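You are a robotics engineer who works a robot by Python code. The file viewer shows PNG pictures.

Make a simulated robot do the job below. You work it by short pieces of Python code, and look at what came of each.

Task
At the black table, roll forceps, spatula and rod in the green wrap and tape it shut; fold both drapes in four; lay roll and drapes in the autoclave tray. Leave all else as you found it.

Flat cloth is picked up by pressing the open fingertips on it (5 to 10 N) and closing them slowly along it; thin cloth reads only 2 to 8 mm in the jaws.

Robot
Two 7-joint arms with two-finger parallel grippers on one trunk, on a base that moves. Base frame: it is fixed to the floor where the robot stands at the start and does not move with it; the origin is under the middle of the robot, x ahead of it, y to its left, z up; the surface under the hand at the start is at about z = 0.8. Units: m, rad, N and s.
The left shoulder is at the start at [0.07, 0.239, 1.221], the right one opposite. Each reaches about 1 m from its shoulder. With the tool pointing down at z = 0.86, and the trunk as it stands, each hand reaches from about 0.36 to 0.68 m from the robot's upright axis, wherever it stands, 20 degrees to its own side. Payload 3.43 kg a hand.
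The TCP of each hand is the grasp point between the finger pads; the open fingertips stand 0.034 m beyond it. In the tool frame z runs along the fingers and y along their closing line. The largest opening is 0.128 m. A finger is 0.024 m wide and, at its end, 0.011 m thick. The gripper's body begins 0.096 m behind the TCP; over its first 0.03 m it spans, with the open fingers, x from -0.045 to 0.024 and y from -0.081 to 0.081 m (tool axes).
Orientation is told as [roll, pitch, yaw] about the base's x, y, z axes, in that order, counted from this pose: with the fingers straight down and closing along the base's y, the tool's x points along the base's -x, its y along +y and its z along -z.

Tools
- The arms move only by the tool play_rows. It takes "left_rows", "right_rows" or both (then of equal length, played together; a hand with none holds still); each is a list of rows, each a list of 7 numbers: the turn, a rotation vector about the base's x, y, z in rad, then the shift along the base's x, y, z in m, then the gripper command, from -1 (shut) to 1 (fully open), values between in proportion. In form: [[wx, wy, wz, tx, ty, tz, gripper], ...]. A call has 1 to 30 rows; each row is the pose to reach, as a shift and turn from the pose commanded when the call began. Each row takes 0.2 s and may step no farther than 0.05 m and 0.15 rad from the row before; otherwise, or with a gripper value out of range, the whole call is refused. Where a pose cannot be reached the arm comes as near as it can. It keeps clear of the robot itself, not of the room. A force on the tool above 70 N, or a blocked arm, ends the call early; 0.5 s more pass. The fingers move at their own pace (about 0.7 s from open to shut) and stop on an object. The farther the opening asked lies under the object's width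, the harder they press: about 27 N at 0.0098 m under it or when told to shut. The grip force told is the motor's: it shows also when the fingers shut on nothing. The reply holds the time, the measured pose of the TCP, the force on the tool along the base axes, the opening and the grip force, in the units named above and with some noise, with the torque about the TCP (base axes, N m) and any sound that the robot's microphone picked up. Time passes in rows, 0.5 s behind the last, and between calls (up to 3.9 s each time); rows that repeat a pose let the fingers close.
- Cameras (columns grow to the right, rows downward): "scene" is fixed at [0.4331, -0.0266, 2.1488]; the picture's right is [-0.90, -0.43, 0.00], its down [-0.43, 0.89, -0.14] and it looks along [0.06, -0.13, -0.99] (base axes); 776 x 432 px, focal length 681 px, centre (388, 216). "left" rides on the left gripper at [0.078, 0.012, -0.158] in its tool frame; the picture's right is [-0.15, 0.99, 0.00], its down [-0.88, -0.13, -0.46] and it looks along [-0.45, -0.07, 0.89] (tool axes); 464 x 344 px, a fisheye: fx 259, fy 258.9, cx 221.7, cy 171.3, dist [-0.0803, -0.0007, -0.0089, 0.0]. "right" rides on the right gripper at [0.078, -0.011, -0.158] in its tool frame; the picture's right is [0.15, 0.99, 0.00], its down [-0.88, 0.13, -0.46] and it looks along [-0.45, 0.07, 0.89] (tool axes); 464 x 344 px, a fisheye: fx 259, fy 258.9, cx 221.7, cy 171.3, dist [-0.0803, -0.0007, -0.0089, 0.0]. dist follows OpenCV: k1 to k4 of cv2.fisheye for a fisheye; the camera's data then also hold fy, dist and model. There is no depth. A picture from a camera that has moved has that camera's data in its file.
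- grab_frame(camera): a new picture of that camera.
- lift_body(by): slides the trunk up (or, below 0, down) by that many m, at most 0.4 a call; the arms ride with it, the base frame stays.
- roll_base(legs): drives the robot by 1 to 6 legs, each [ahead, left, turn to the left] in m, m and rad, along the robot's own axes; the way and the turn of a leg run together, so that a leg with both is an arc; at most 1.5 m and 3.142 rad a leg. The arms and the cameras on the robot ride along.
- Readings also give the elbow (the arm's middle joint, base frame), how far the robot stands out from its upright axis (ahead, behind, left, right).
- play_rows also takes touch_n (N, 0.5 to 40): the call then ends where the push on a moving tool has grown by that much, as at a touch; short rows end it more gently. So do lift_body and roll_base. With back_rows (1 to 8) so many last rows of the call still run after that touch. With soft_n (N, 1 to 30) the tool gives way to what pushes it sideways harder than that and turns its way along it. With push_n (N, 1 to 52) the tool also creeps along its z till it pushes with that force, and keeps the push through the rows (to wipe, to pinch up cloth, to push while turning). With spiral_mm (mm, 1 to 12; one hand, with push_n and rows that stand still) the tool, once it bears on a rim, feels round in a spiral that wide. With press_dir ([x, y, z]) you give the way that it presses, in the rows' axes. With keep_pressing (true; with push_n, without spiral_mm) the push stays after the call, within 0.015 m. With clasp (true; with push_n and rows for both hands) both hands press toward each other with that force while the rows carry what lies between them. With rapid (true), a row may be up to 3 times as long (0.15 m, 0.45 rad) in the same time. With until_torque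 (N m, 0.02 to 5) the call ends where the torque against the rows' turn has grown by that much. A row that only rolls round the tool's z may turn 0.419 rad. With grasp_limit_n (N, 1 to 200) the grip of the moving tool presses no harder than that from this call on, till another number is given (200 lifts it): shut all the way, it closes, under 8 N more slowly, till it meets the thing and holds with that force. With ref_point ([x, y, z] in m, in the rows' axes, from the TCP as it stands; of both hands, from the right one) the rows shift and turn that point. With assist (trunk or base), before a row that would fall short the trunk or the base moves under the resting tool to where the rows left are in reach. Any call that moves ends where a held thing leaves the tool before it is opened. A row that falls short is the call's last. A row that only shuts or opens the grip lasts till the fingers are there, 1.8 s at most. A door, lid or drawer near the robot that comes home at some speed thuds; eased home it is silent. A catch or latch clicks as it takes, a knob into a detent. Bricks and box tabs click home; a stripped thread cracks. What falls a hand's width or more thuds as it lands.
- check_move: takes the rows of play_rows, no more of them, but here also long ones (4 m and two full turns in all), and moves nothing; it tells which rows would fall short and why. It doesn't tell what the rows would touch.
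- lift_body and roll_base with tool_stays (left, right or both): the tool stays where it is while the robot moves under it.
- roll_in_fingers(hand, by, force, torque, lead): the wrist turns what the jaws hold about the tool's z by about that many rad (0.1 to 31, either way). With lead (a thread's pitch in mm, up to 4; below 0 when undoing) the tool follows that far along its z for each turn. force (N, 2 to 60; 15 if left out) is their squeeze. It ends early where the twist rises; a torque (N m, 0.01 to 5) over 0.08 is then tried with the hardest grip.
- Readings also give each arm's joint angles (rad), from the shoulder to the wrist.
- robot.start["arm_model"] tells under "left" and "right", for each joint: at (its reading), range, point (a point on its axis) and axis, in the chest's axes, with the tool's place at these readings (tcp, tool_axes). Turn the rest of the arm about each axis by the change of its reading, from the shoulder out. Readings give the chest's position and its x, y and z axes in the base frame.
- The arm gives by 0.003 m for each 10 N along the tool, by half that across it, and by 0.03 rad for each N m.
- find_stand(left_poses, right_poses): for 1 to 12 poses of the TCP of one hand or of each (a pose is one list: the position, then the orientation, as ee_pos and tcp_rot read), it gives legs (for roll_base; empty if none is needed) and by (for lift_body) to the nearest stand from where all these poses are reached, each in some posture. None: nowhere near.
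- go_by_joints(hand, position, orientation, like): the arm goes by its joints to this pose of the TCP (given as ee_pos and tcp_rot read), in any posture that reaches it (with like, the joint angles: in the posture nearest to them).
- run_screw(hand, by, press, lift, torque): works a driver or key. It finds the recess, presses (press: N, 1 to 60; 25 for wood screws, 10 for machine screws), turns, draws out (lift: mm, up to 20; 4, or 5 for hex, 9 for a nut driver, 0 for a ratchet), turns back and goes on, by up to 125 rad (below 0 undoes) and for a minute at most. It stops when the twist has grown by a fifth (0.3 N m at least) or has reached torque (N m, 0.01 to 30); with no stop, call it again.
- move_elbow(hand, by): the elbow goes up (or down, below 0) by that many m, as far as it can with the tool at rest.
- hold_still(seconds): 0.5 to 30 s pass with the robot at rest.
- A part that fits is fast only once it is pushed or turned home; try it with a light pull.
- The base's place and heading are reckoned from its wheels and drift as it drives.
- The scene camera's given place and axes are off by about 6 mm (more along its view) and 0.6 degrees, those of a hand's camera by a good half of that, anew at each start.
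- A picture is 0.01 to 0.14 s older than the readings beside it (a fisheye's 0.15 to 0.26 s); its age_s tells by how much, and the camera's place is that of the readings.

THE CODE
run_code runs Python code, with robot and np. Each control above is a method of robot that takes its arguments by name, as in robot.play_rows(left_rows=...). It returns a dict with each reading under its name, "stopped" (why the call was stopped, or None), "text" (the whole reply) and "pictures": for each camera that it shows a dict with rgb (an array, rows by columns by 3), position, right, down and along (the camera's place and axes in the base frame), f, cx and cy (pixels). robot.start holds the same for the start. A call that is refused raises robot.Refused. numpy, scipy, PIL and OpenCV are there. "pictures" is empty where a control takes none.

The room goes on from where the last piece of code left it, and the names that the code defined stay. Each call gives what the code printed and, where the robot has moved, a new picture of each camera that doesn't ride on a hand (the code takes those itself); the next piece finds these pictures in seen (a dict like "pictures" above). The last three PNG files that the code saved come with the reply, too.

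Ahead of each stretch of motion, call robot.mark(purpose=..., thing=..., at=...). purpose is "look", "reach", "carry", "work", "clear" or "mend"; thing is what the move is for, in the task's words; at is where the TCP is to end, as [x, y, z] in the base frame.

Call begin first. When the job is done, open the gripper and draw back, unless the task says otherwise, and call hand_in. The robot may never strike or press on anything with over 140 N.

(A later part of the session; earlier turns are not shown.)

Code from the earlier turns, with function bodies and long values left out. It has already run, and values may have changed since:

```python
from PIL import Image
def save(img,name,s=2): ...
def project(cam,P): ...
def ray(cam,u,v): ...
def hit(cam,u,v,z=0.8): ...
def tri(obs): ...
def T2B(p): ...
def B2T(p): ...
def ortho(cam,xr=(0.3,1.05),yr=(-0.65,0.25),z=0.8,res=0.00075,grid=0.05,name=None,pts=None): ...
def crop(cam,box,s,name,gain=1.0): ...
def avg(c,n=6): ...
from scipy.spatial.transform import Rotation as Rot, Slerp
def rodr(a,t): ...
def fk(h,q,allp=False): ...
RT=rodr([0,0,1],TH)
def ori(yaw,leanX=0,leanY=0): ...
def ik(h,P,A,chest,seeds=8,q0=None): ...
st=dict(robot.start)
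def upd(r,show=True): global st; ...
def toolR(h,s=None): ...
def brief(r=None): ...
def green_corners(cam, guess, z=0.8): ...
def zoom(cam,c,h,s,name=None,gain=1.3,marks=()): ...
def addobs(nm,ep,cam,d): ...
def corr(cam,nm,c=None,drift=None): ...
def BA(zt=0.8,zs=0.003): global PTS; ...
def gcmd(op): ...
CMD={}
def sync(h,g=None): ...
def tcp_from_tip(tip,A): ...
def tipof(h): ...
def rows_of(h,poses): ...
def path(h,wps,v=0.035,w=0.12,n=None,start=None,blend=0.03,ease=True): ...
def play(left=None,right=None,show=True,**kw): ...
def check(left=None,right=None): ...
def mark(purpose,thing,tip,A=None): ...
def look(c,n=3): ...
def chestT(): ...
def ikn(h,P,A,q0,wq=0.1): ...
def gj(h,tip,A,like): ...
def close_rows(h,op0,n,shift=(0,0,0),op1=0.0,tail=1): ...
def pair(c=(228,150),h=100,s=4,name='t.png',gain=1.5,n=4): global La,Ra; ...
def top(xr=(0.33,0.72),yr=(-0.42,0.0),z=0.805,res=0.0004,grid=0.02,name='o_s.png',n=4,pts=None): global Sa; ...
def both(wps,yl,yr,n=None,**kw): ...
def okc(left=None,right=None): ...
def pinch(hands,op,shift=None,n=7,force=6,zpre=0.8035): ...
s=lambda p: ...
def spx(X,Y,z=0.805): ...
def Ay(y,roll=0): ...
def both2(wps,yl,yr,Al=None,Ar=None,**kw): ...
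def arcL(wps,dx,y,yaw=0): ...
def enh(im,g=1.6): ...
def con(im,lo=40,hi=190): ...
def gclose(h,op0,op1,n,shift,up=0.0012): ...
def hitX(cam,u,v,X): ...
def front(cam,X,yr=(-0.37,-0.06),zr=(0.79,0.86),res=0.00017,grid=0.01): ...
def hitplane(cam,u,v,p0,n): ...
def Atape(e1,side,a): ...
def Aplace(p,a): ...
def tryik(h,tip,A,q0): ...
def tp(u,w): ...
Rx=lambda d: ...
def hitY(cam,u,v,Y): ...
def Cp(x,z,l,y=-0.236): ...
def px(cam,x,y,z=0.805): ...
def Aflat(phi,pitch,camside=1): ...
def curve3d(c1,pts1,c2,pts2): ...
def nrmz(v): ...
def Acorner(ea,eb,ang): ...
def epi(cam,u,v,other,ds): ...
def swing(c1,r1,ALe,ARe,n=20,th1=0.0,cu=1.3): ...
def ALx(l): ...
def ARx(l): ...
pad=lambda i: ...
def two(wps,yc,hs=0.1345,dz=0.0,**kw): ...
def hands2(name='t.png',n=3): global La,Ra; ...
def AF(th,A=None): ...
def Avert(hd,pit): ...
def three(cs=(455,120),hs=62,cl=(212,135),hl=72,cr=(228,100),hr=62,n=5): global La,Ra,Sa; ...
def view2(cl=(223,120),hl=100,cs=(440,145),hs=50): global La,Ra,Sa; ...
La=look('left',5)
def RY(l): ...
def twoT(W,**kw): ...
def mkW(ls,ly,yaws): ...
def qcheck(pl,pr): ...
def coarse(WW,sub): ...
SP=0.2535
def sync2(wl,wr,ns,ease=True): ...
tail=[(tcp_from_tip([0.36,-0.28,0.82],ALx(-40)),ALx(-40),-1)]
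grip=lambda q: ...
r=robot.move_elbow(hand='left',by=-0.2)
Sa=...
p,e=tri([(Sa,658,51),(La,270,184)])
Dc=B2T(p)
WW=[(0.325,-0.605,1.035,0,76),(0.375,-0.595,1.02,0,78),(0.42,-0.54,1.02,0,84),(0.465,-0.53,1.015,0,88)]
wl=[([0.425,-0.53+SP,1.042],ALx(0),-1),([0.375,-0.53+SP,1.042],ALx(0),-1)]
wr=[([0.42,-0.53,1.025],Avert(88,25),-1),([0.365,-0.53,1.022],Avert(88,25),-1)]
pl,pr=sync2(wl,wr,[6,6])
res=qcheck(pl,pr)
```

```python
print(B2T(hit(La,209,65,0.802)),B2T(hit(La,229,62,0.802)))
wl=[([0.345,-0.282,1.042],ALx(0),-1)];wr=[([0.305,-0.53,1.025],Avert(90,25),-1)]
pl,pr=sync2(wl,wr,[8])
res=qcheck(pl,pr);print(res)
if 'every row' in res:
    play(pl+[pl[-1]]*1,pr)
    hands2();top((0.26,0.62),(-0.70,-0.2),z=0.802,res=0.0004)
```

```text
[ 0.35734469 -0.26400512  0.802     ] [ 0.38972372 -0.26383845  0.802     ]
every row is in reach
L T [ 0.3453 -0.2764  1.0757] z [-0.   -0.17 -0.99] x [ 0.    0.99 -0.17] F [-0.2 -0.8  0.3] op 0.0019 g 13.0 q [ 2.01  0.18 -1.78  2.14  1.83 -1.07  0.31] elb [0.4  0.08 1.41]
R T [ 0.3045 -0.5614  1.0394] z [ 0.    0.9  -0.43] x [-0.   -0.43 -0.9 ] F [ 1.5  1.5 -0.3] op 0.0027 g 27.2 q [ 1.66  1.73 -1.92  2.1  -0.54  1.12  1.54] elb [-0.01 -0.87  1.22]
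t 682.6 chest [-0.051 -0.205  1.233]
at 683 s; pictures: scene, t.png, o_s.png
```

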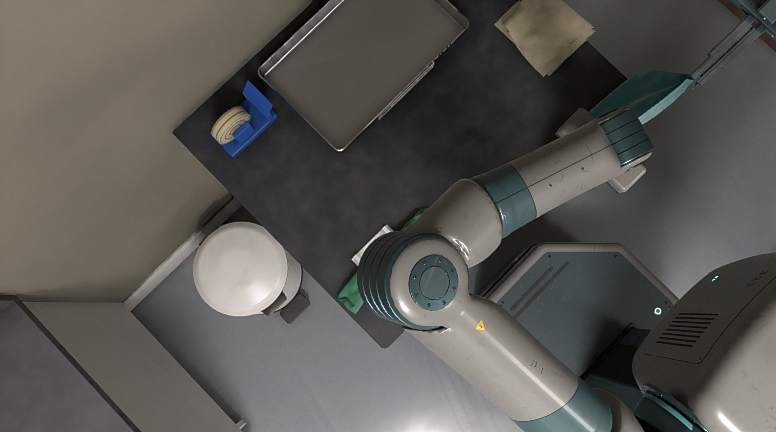

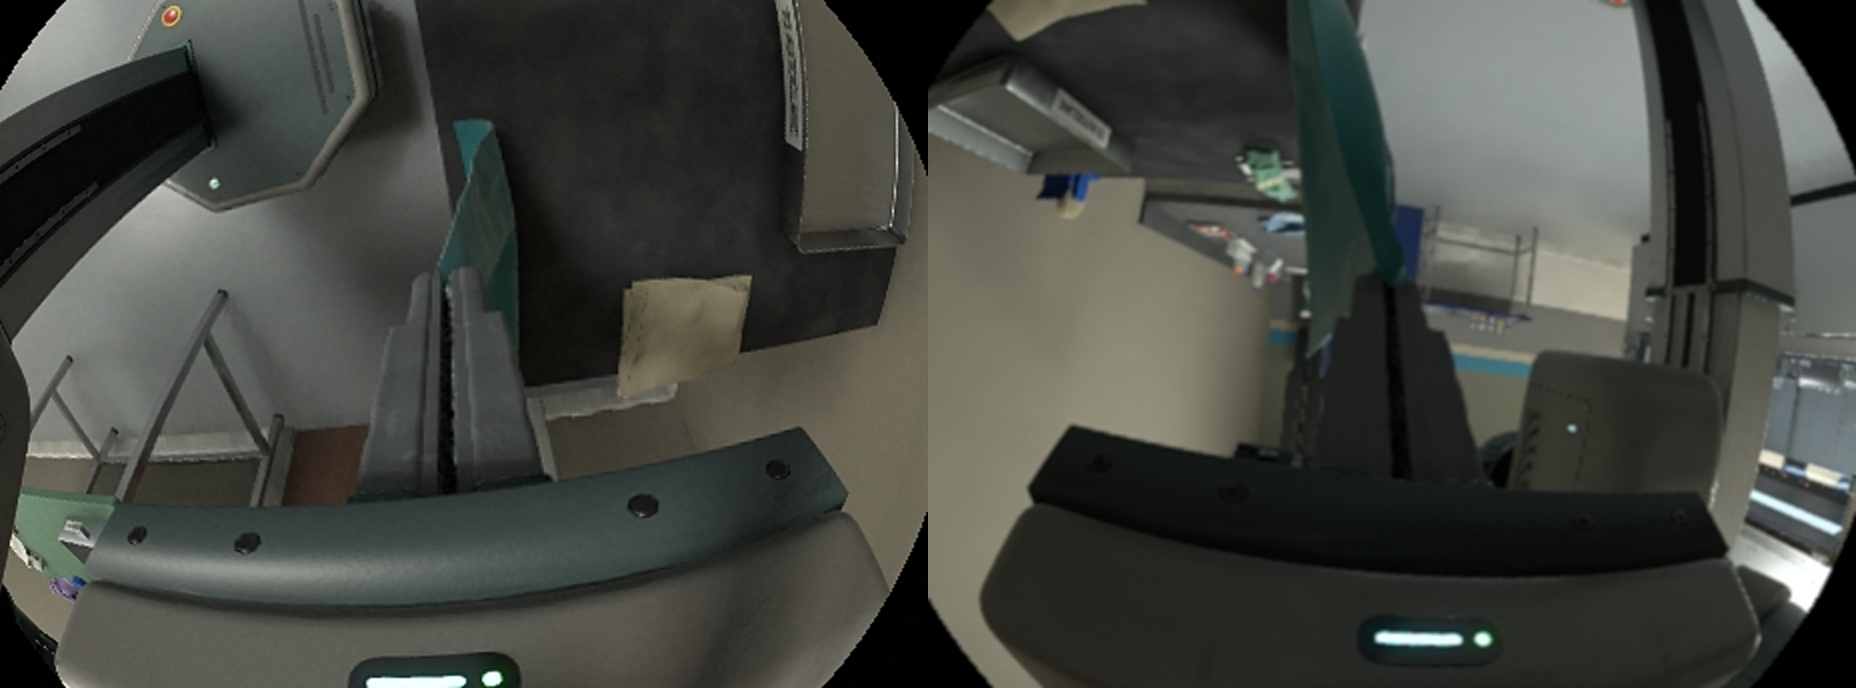

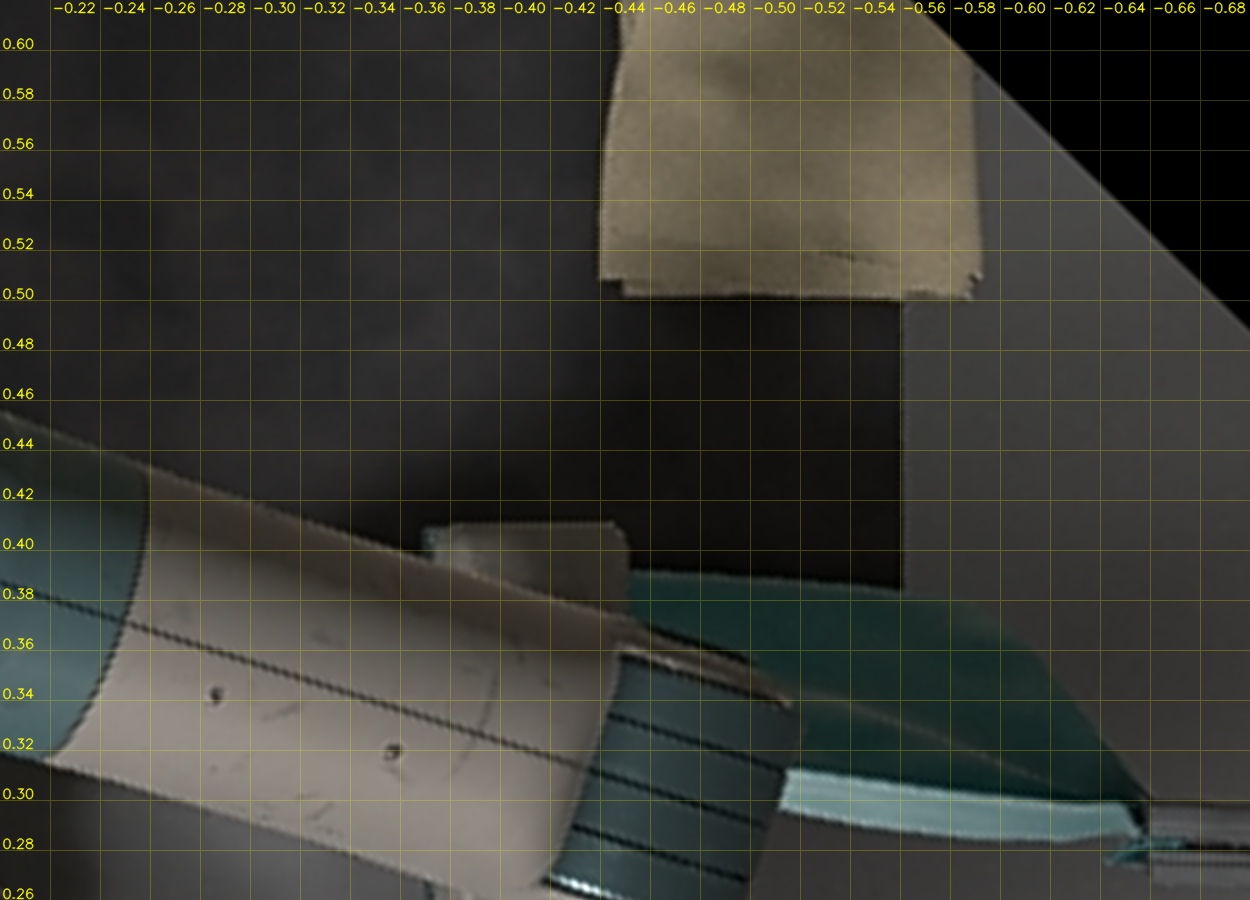

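```python
wl=[([0.40,-0.277,1.04],ALx(0),-1),([0.455,-0.277,0.992],ALx(0),-1),([0.502,-0.277,0.948],ALx(-10),-1)]
wr=[([0.38,-0.528,1.022],Avert(90,25),-1),([0.435,-0.528,0.974],Avert(90,25),-1),([0.483,-0.528,0.932],RY(-5)@Avert(90,25),-1)]
pl,pr=sync2(wl,wr,[6,6,7])
res=qcheck(pl,pr);print(res)
if 'every row' in res:
    play(pl+[pl[-1]]*1,pr)
    hands2();top((0.28,0.58),(-0.66,-0.22),z=0.802,res=0.00035)
```

```text
every row is in reach
L T [ 0.4954 -0.2712  0.9809] z [ 0.17 -0.18 -0.97] x [ 0.03  0.98 -0.17] F [-0.7 -0.8  0.8] op 0.0019 g 12.9 q [ 1.85  0.17 -1.97  1.88  1.53 -1.    0.12] elb [0.43 0.08 1.34]
R T [ 0.4812 -0.5592  0.9467] z [ 0.04  0.9  -0.42] x [ 0.07 -0.43 -0.9 ] F [ 0.5  0.8 -0.2] op 0.0027 g 26.7 q [ 1.48  1.26 -1.96  1.58 -0.3   1.05  1.15] elb [ 0.18 -0.84  1.21]
t 686.9 chest [-0.049 -0.205  1.234]
at 687 s; pictures: scene, t.png, o_s.png
```

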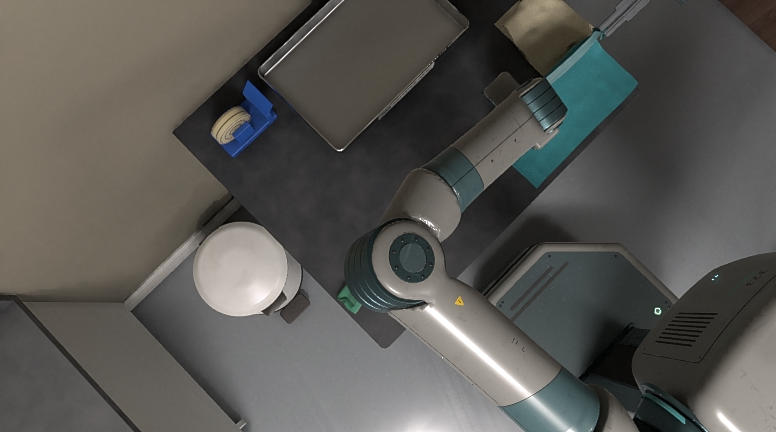

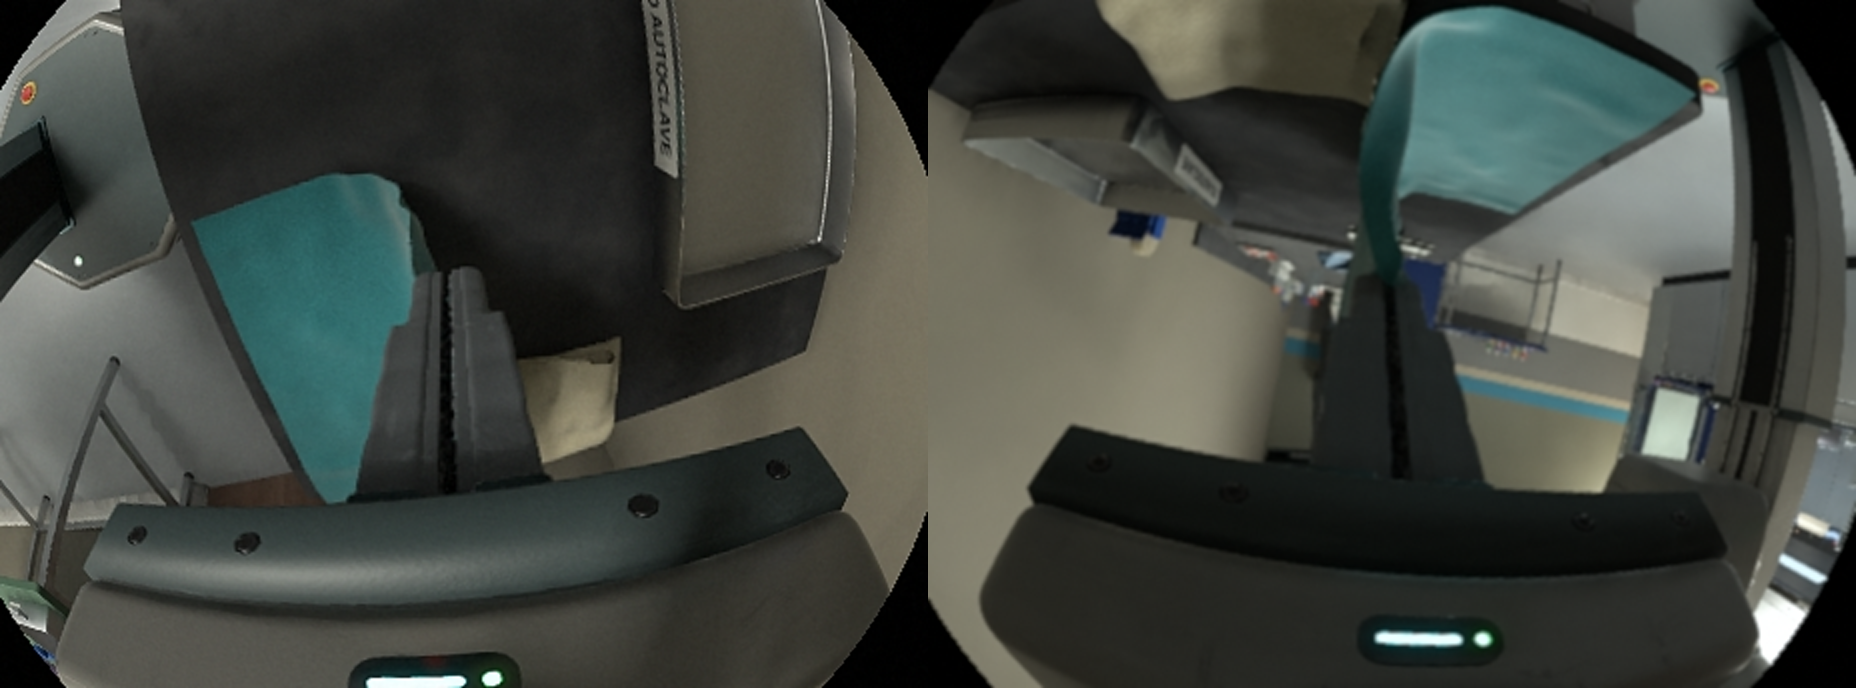

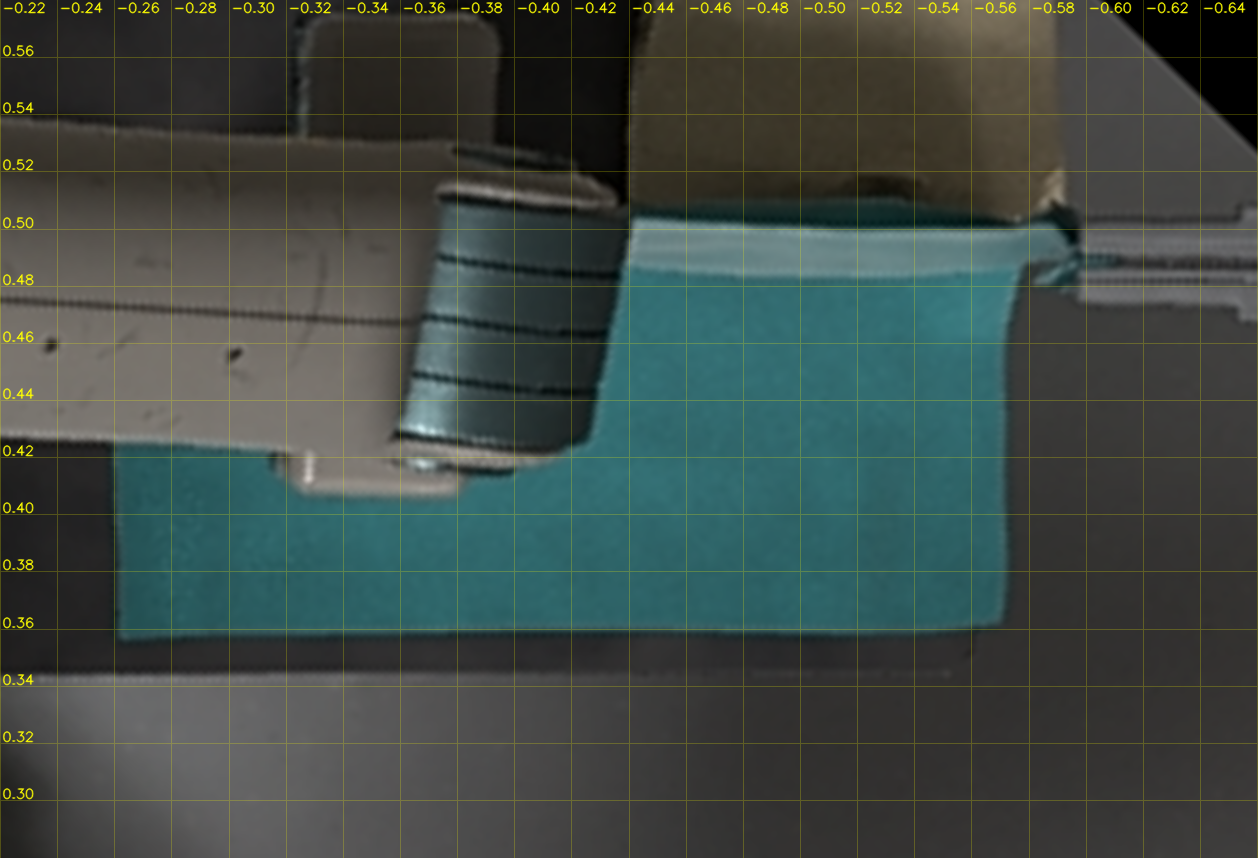

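```python
ARf=Aflat(68,22,1)[0]
sR=Slerp([0,1],Rot.from_matrix([CMD['right']['A'],ARf]))
wl=[([0.457,-0.274,0.917],ALx(-22),-1),([0.412,-0.272,0.87],ALx(-34),-1),([0.378,-0.271,0.819],ALx(-42),-1)]
wr=[([0.44,-0.525,0.912],sR(0.38).as_matrix(),-1),([0.396,-0.523,0.868],sR(0.75).as_matrix(),-1),([0.363,-0.522,0.821],ARf,-1)]
pl,pr=sync2(wl,wr,[6,7,7])
ql=st['left_joint angles']
for p in pl[3::4]:
    a=ikn('left',p[0],p[1],np.array(ql));ql=a[0];print(a[0].round(2),a[2].round(2))
res=qcheck(pl,pr);print(res)
if 'every row' in res:
    mark('work','teal drape',wr[-1][0],ARf)
    play(pl+[pl[-1]]*1,pr)
    hands2();top((0.28,0.58),(-0.66,-0.22),z=0.805,res=0.00035)
```

```text
[ 1.65  0.21 -1.79  1.99  1.24 -1.25  0.25] [0.44 0.1  1.26]
[ 1.56  0.18 -1.83  2.17  0.94 -1.4   0.48] [0.44 0.09 1.22]
[ 1.49  0.1  -1.95  2.27  0.69 -1.55  0.66] [0.44 0.05 1.19]
[ 1.38  0.04 -2.05  2.29  0.49 -1.7   0.75] [0.43 0.03 1.14]
[ 1.27  0.02 -2.09  2.28  0.36 -1.8   0.73] [0.42 0.02 1.09]
every row is in reach
L T [ 0.3554 -0.2647  0.8437] z [ 0.66 -0.17 -0.73] x [ 0.12  0.98 -0.13] F [-1.8  0.6  2.5] op 0.0019 g 12.6 q [ 1.49 -0.13 -2.29  2.29  0.47 -1.68  1.04] elb [ 0.43 -0.04  1.18]
R T [ 0.3506 -0.552   0.8335] z [ 0.35  0.86 -0.37] x [ 0.93 -0.38 -0.  ] F [ 1.   0.2 -0.7] op 0.0027 g 26.8 q [ 0.9   1.47 -1.83  1.9   0.15  0.61 -0.94] elb [ 0.07 -0.86  1.18]
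t 691.5 chest [-0.05  -0.205  1.234]
at 692 s; pictures: scene, t.png, o_s.png
```

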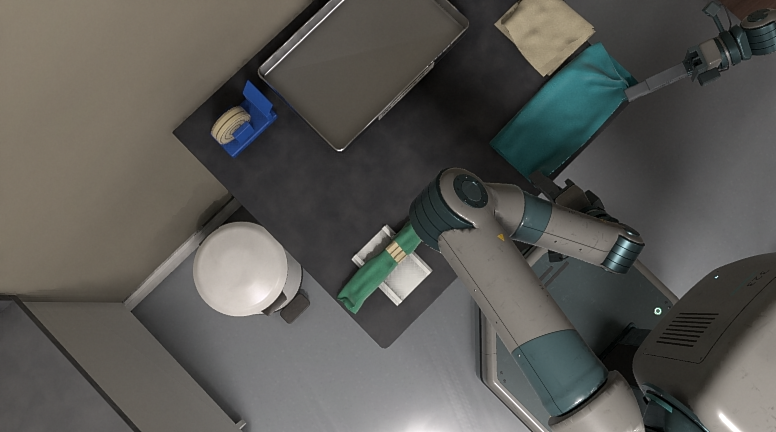

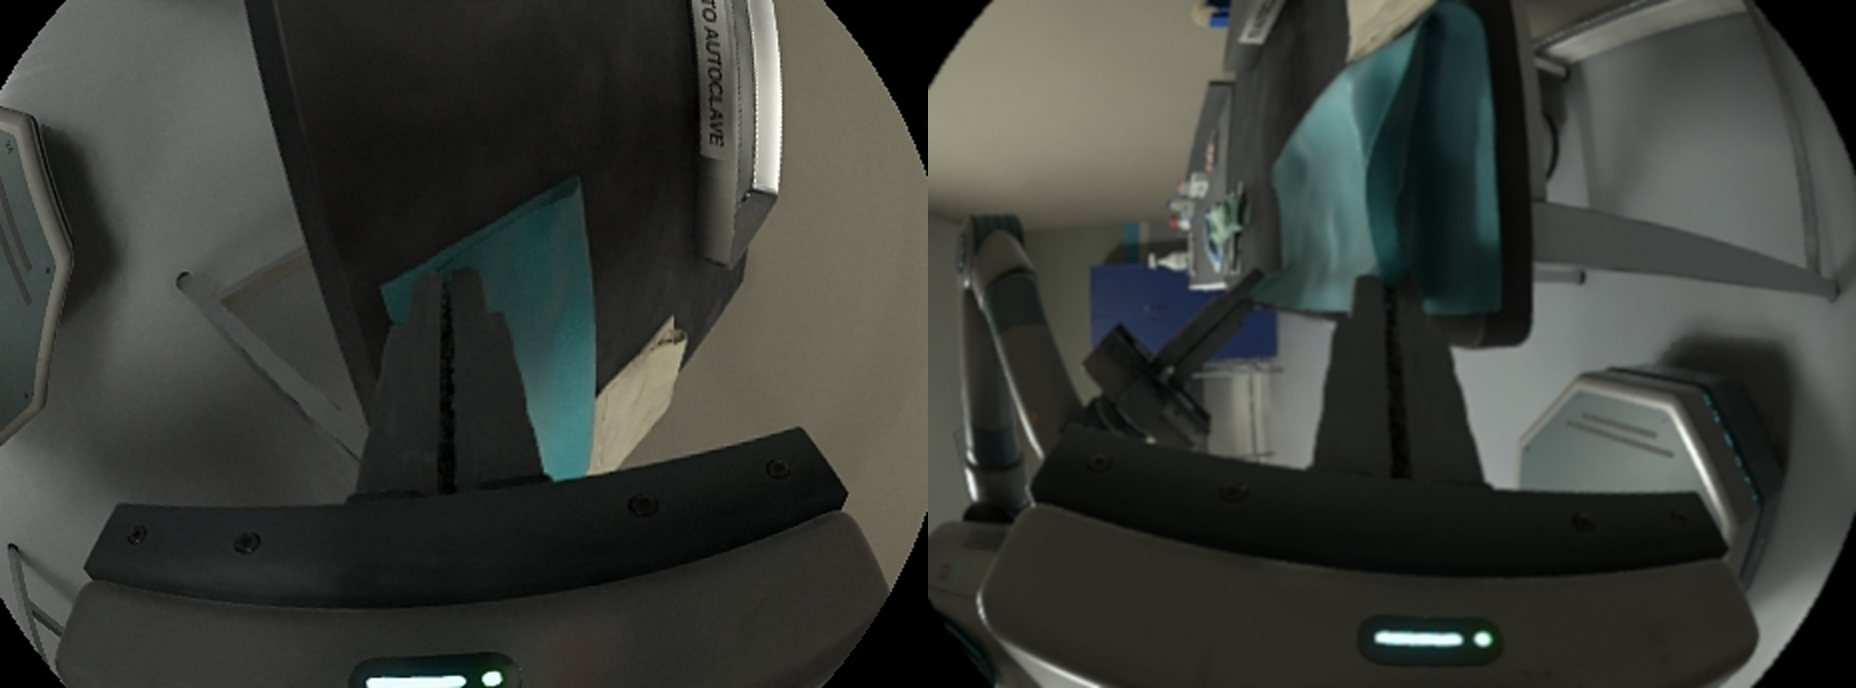

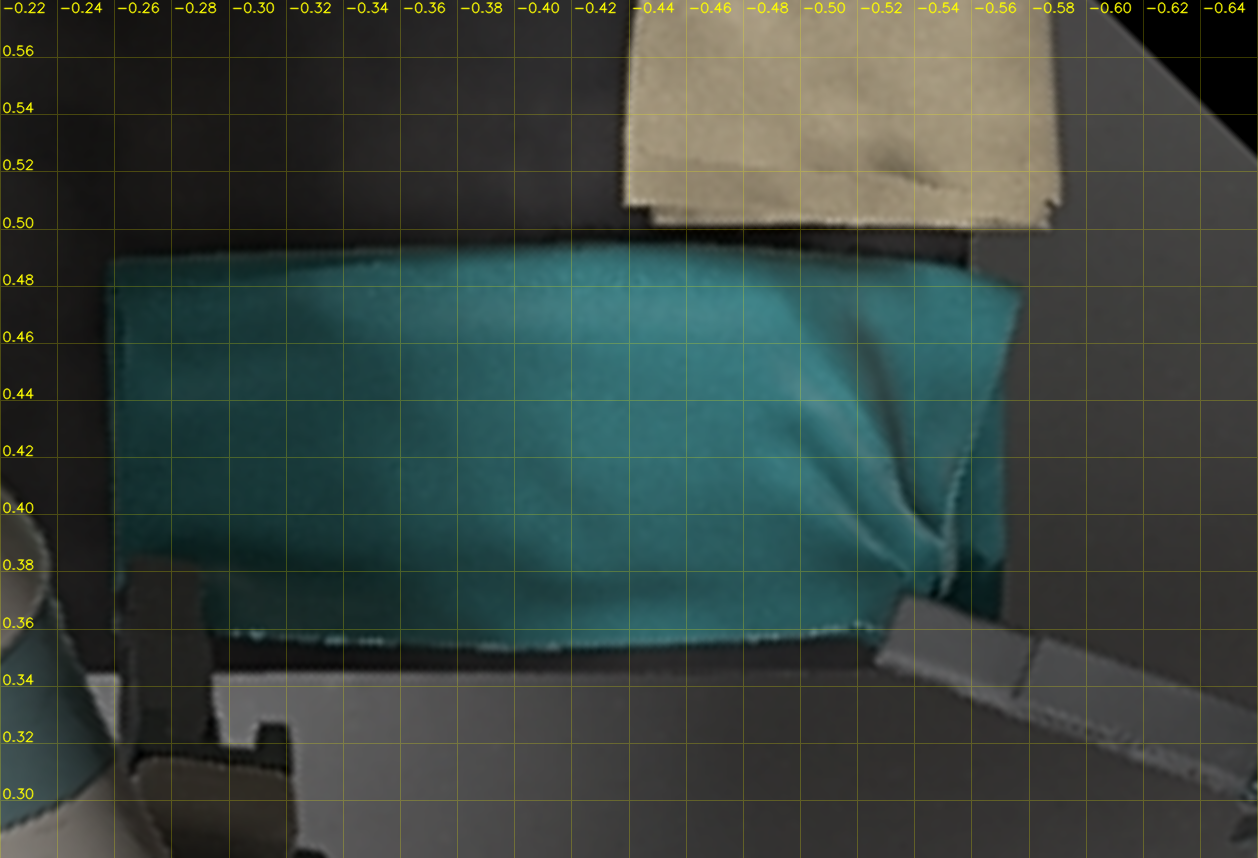

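```python
tl,tr=tipof('left'),tipof('right')
pl=path('left',[(tl+[0.002,0,-0.012],None,-1)],n=8,ease=False);pr=path('right',[(tr+[0.002,0,-0.012],None,-1)],n=8,ease=False)
play(pl,pr,touch_n=3.5)
print(tipof('left'),tipof('right'))
```

```text
STOPPED: stopped in row 6 (left hand): the force on the tool changed by as much as was asked; the commanded pose now lies on the row's line, as far along as the tool got
L T [ 0.3561 -0.2647  0.8392] z [ 0.66 -0.17 -0.73] x [ 0.12  0.98 -0.13] F [-2.3  0.5  2. ] op 0.0019 g 12.1 q [ 1.48 -0.13 -2.29  2.28  0.46 -1.67  1.03] elb [ 0.43 -0.04  1.18]
R T [ 0.3511 -0.5523  0.8288] z [ 0.35  0.86 -0.37] x [ 0.93 -0.38 -0.  ] F [ 0.6  0.3 -0.9] op 0.0027 g 27.7 q [ 0.89  1.46 -1.82  1.89  0.16  0.61 -0.95] elb [ 0.08 -0.86  1.18]
t 693.2 chest [-0.051 -0.205  1.234]
[ 0.37847681 -0.27060092  0.81430069] [ 0.36301671 -0.52312517  0.81613211]
at 693 s; pictures: scene
```

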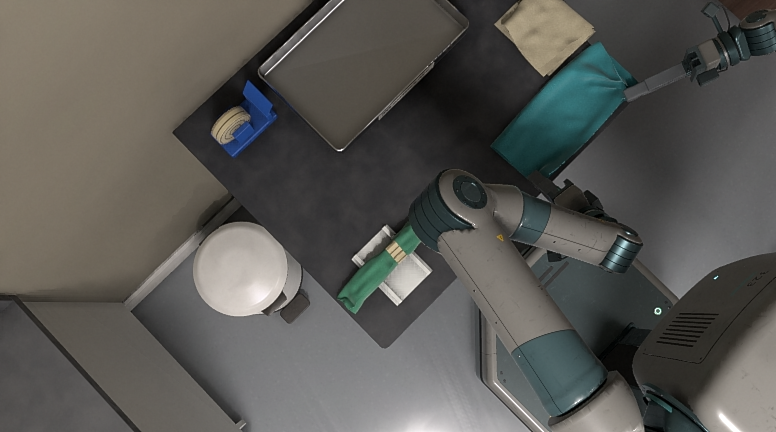

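```python
tr=tipof('right')
play(right=path('right',[(tr+[0.001,0,-0.008],None,-1)],n=6,ease=False),touch_n=3.5,show=False)
tl,tr=tipof('left'),tipof('right');print(tl,tr,st['right_contact_force'])
wl=[(tl+[0,0,-0.0015],ALx(-42),-1),(tl+[0,-0.017,-0.0015],ALx(-42),-1)];wr=[(tr+[0,0,-0.0013],ARf,-1),(tr+[0,-0.017,-0.0013],ARf,-1)]
pl,pr=sync2(wl,wr,[2,6],ease=False)
play(pl,pr)
hands2();top((0.28,0.58),(-0.66,-0.22),z=0.805,res=0.00035)
```

```text
[ 0.37841704 -0.27072909  0.81410069] [ 0.36353432 -0.52335258  0.81356367] [0.5, 0.4, 0.4]
L T [ 0.3562 -0.2817  0.838 ] z [ 0.66 -0.17 -0.73] x [ 0.12  0.98 -0.13] F [-2.2  0.6  2.4] op 0.0019 g 12.9 q [ 1.47 -0.16 -2.27  2.24  0.49 -1.67  1.02] elb [ 0.43 -0.05  1.17]
R T [ 0.3514 -0.5683  0.826 ] z [ 0.35  0.86 -0.37] x [ 0.93 -0.37  0.  ] F [0.6 1.2 2. ] op 0.0027 g 27.0 q [ 0.88  1.46 -1.82  1.84  0.14  0.67 -0.94] elb [ 0.08 -0.86  1.18]
t 696.7 chest [-0.051 -0.205  1.234]
at 697 s; pictures: scene, t.png, o_s.png
```

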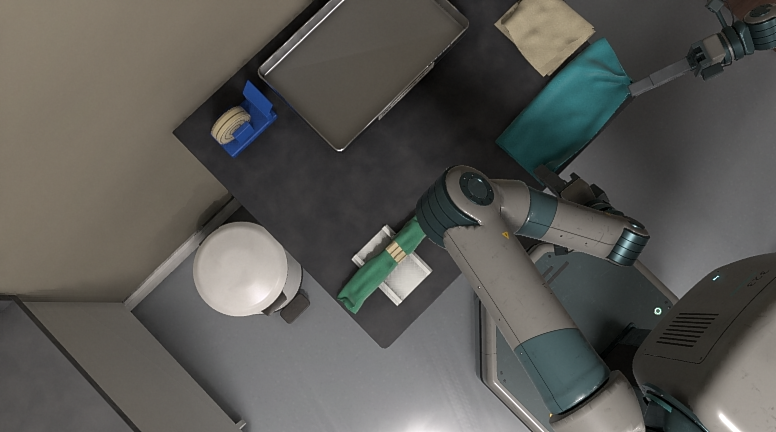

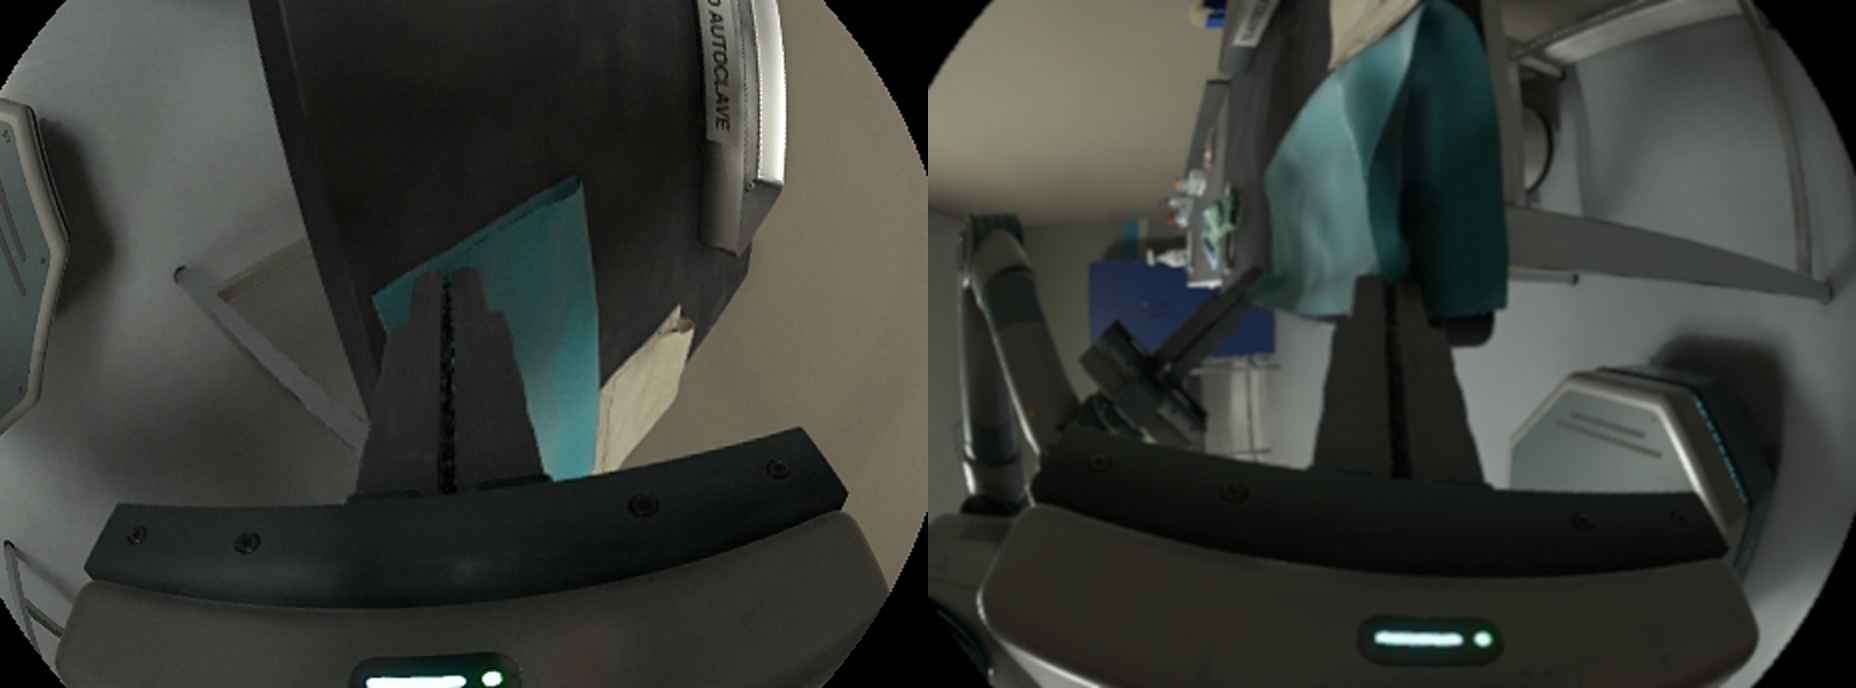

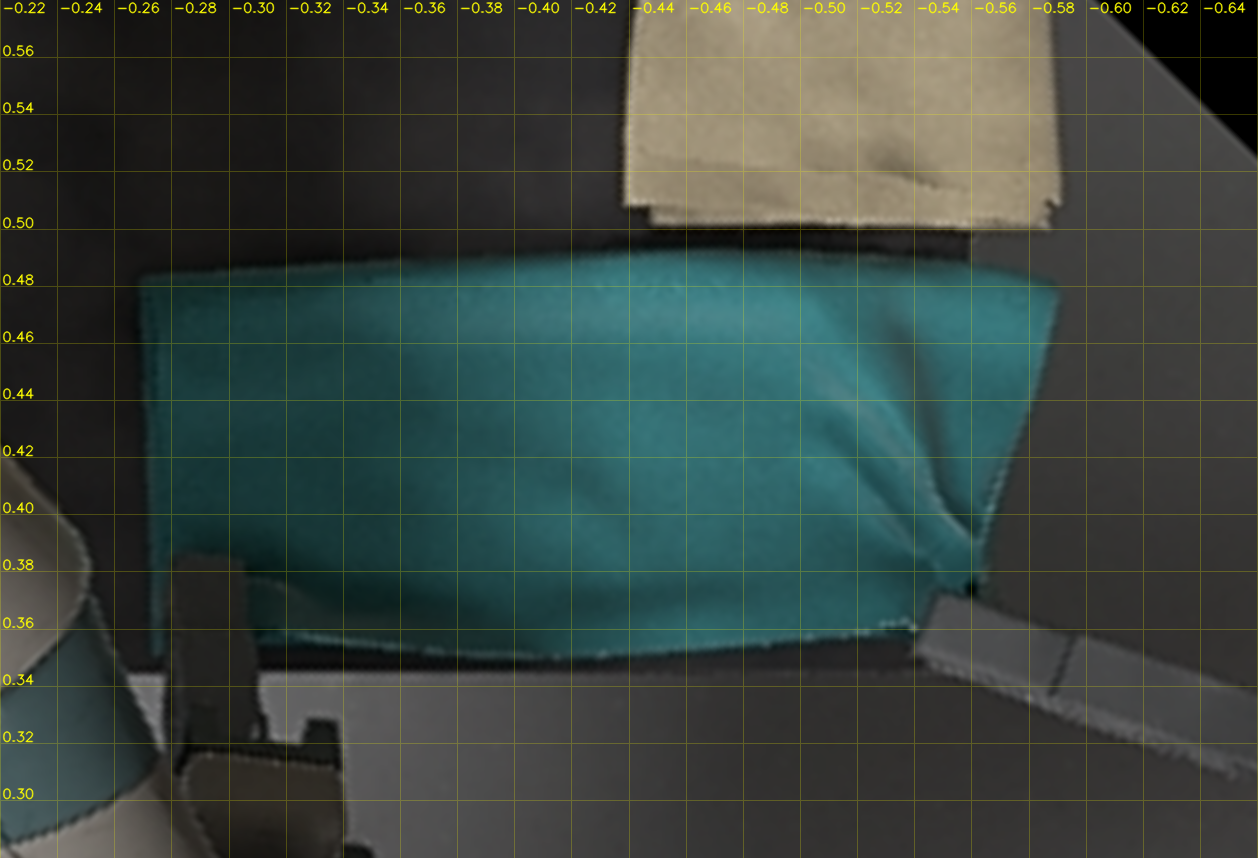

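```python
tl,tr=tipof('left'),tipof('right');zl=ALx(-42)[:,2];g1=gcmd(0.016)
AG2=Aflat(80,10,1)[0]
pre=np.array([0.41,-0.615,0.805])
mark('clear','teal drape',pre,AG2)
wl=[(tl+[0,0,0.007],ALx(-42),g1),(tl+[0,0,0.007],ALx(-42),g1),(tl-0.04*zl+[0,0,0.012],ALx(-35),g1),([0.385,-0.24,0.89],ALx(-20),g1),([0.42,-0.17,0.93],ALx(-10),g1)]
wr=[(tr+[0,0,0.009],ARf,g1),(tr+[0,0,0.009],ARf,g1),(tr+[-0.003,-0.035,0.009],ARf,g1),(tr+[0.0,-0.07,0.008],ARf,gcmd(0.03)),(pre,AG2,gcmd(0.055))]
pl,pr=sync2(wl,wr,[2,2,6,5,6],ease=False)
res=qcheck(pl,pr);print(res)
if 'every row' in res:
    play(pl+[pl[-1]]*1,pr)
    hands2();top((0.28,0.58),(-0.66,-0.22),z=0.805,res=0.00035)
```

```text
every row is in reach
L T [ 0.4139 -0.1645  0.9632] z [ 0.17 -0.18 -0.97] x [ 0.03  0.98 -0.17] F [-0.6 -0.4  0.9] op 0.016 g 0.2 q [ 1.83  0.42 -2.    2.27  1.31 -1.05  0.31] elb [0.41 0.19 1.32]
R T [ 0.4045 -0.6475  0.8105] z [ 0.17  0.97 -0.17] x [ 0.98 -0.18  0.  ] F [ 0.5 -0.  -0.8] op 0.0555 g 0.1 q [ 0.86  1.23 -1.77  1.2   0.1   1.35 -0.89] elb [ 0.15 -0.83  1.11]
t 701.6 chest [-0.05  -0.205  1.233]
at 702 s; pictures: scene, t.png, o_s.png
```

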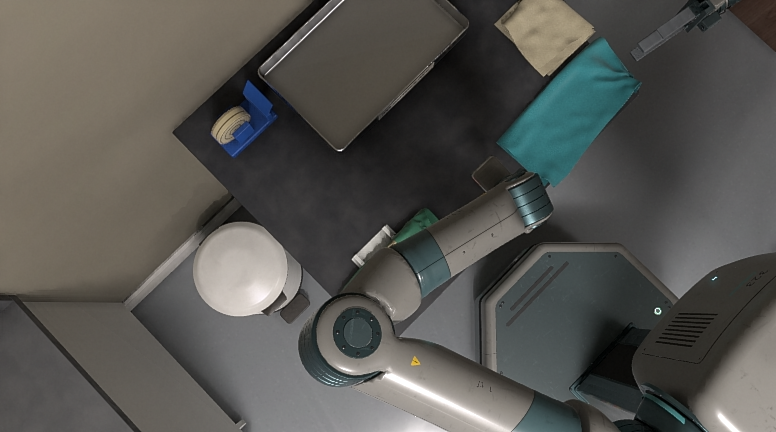

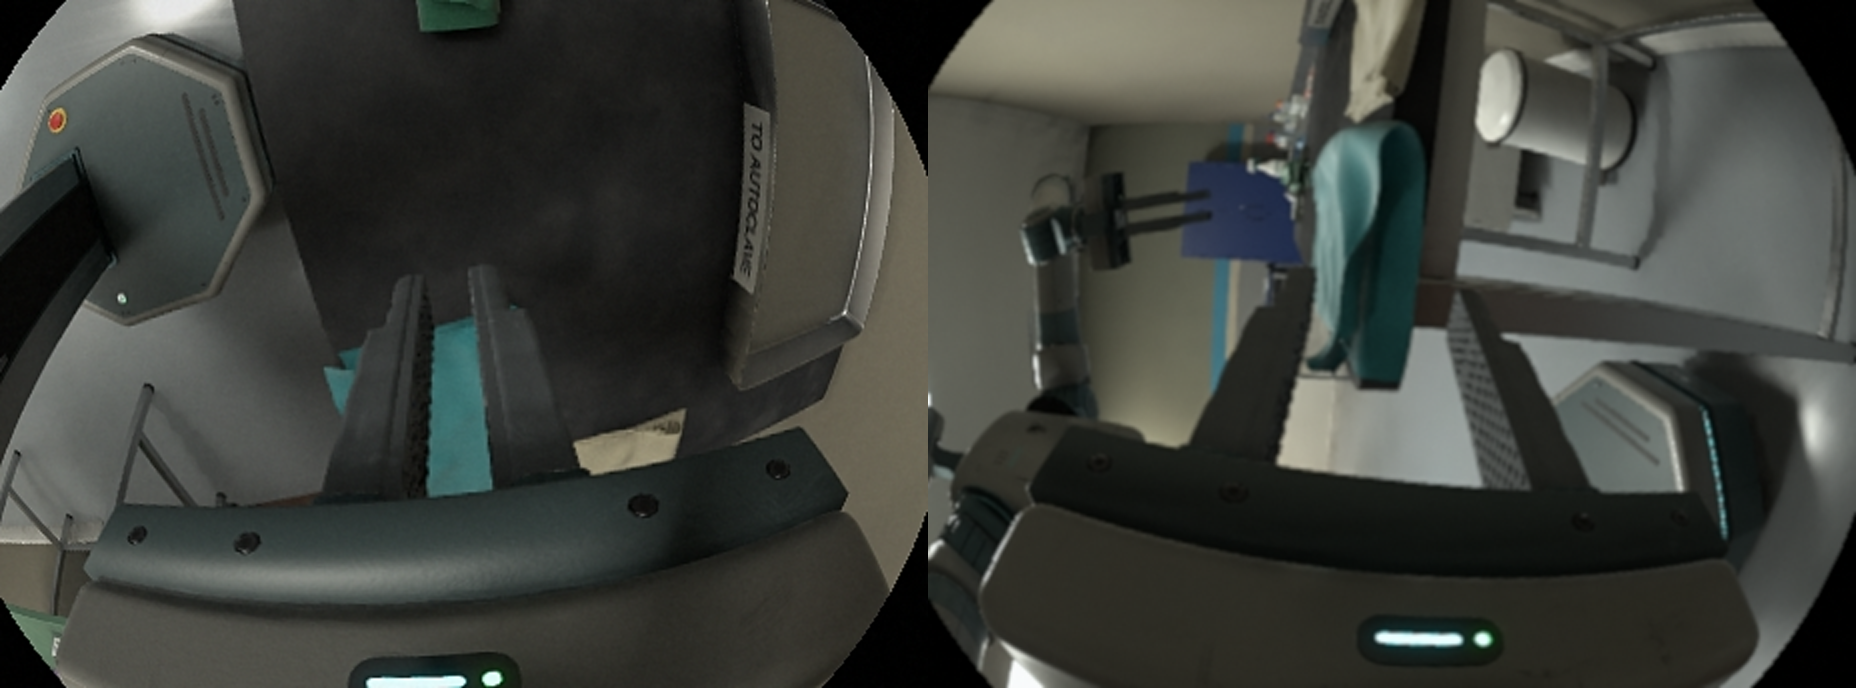

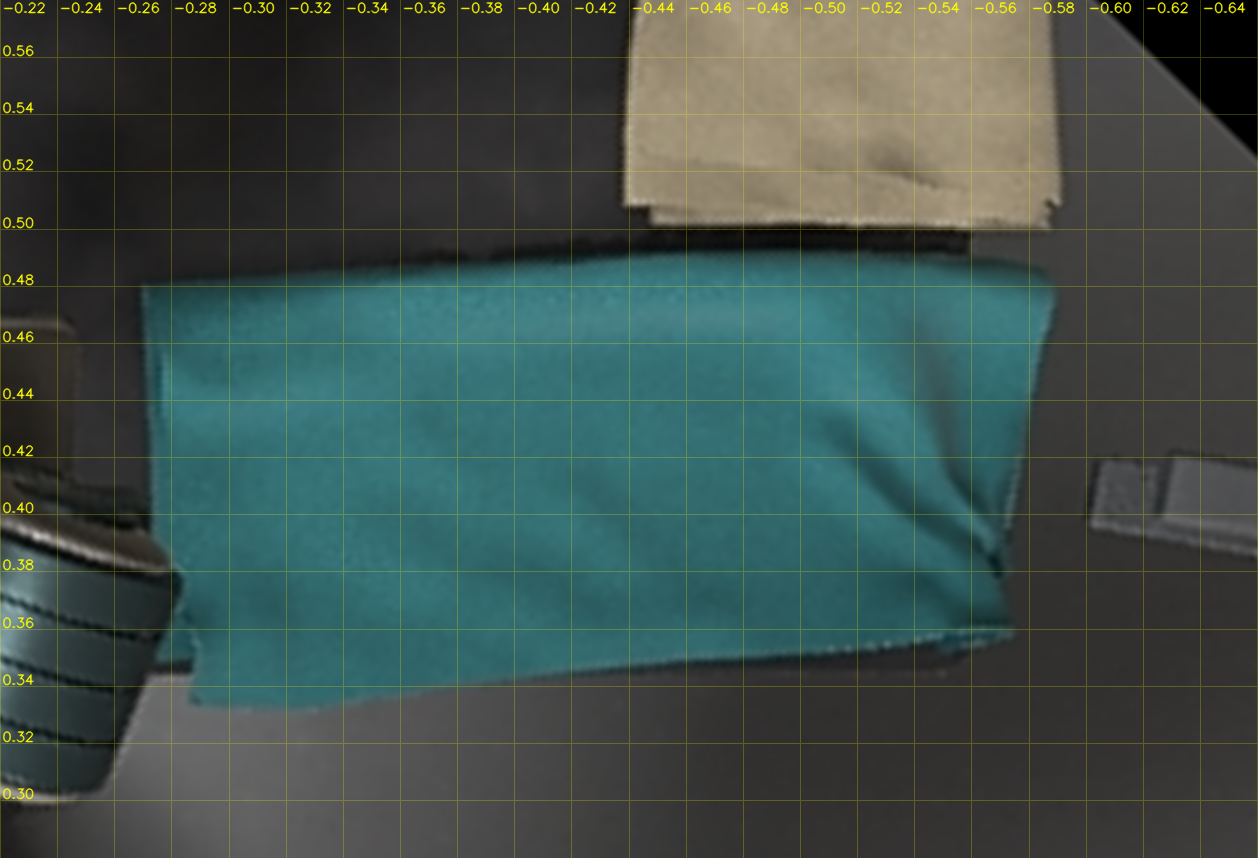

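```python
Ra=look('right',8);Sa=look('scene',8)
a=con(zoom(Ra,(222,128),76,6,gain=1.6),10,220);b=con(zoom(Sa,(615,72),38,12,gain=1.0),10,150)
Image.fromarray(np.hstack([a,b])).save('t.png')
```

```text
at 702 s; pictures: t.png
```

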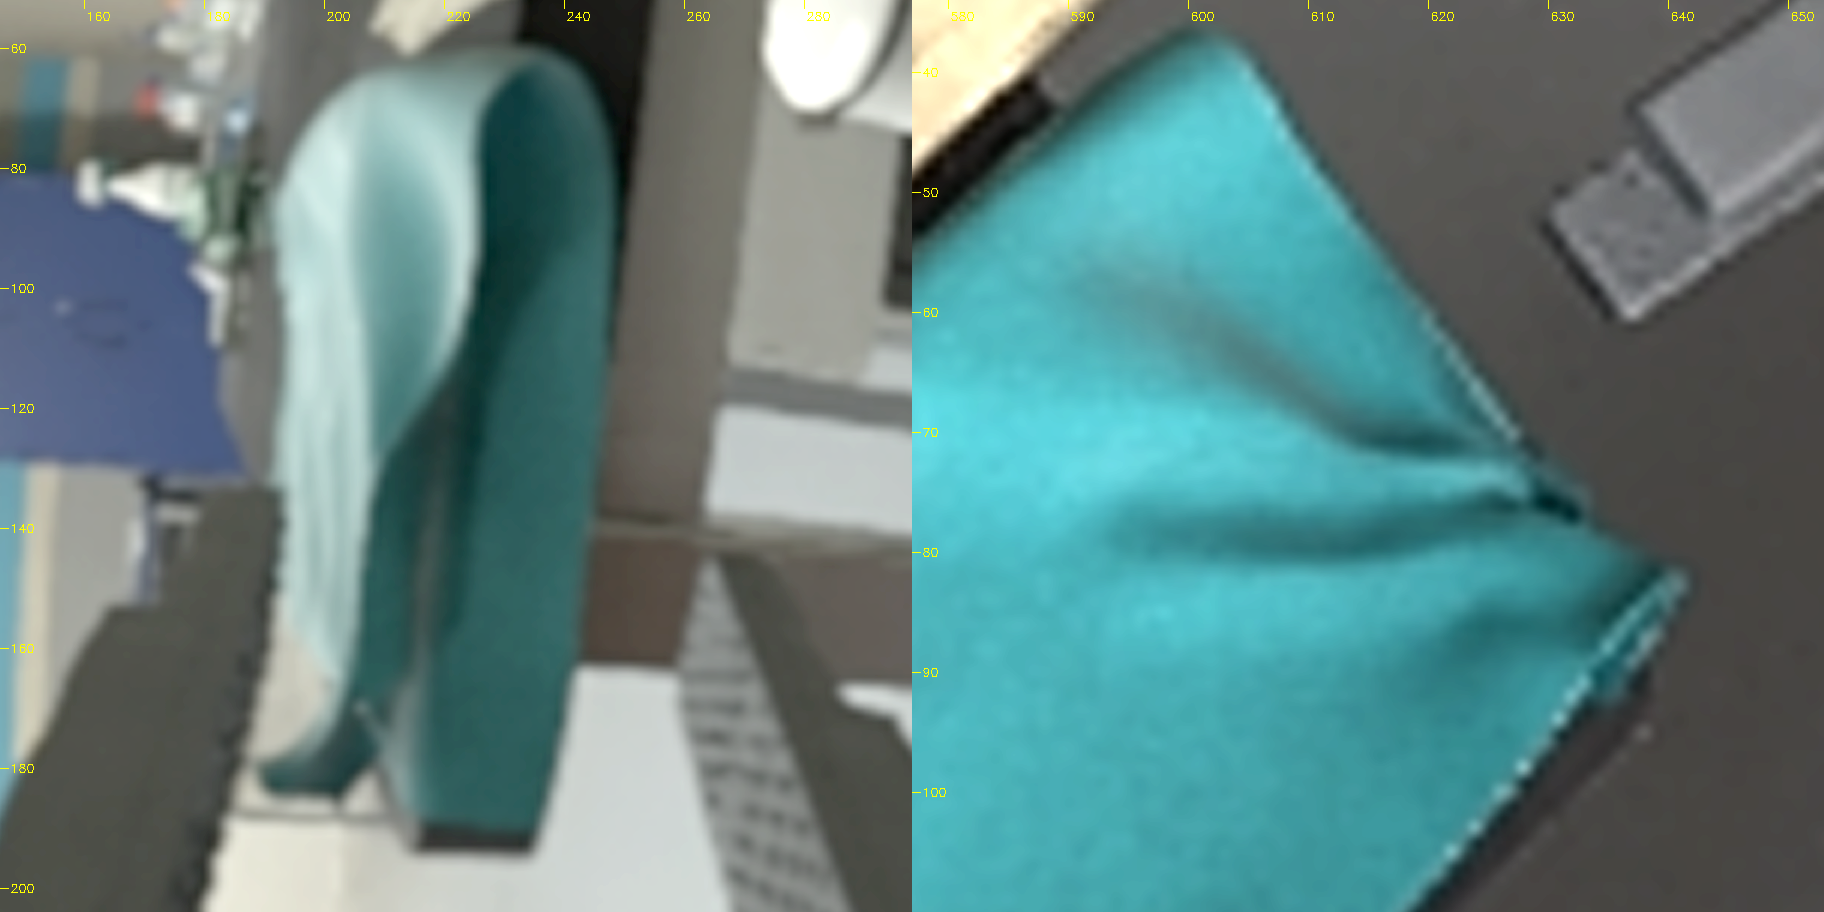

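```python
def movedcam(cam,h,p,A):
    A0_=RT.T@toolR(h);p0_=B2T(st[h+'_ee_pos']);R=A@A0_.T;c=dict(cam)
    c['position']=T2B(p+R@(B2T(np.array(cam['position']))-p0_))
    for k in('right','down','along'): c[k]=T2B(R@B2T(np.array(cam[k])))
    return c
Rp=movedcam(Ra,'right',np.array([0.3514,-0.5683,0.826]),ARf)
p,e=tri([(Rp,289.5,154),(Ra,235,190)]);print('lip corner',B2T(p).round(4),e)
print(curve3d(Ra,[(240,170),(244,140),(247,110),(248,80)],Rp,[(289.5,154),(290,120),(289,90),(285,60),(278,30),(266,5)]))
print('top edge',curve3d(Sa,[(603,37),(610,47),(617,57),(623,65),(628,73)],Ra,[(235,60),(227,70),(226,90),(222,110),(214,122),(208,132),(207,150)]))
p,e=tri([(Sa,641.5,82),(Ra,190,181)]);print('hem',B2T(p).round(4),e)
print('table',[hitY(Ra,u,v,-0.5625).round(4) for u,v in[(215,194),(235,194)]])
```

```text
lip corner [ 0.3628 -0.5807  0.7824] [array([-0.6, -0.7]), array([0.3, 0.6])]
[[ 0.3839 -0.5787  0.78    0.1   ]
 [ 0.4144 -0.5788  0.7804  0.    ]
 [ 0.4432 -0.5737  0.7798  0.1   ]
 [ 0.4734 -0.5672  0.7809  0.    ]]
top edge [[ 0.4798 -0.5882  0.8064  0.    ]
 [ 0.4549 -0.5834  0.8053  0.    ]
 [ 0.43   -0.5756  0.81    0.1   ]
 [ 0.4095 -0.5699  0.8141  0.1   ]
 [ 0.3945 -0.5643  0.8129  3.7   ]]
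hem [ 0.3614 -0.5627  0.8271] [array([-1.2, -0.5]), array([-0.6,  2.4])]
table [array([ 0.3506, -0.5625,  0.7987]), array([ 0.3515, -0.5625,  0.7765])]
at 702 s; pictures: none, as the robot has not moved
```

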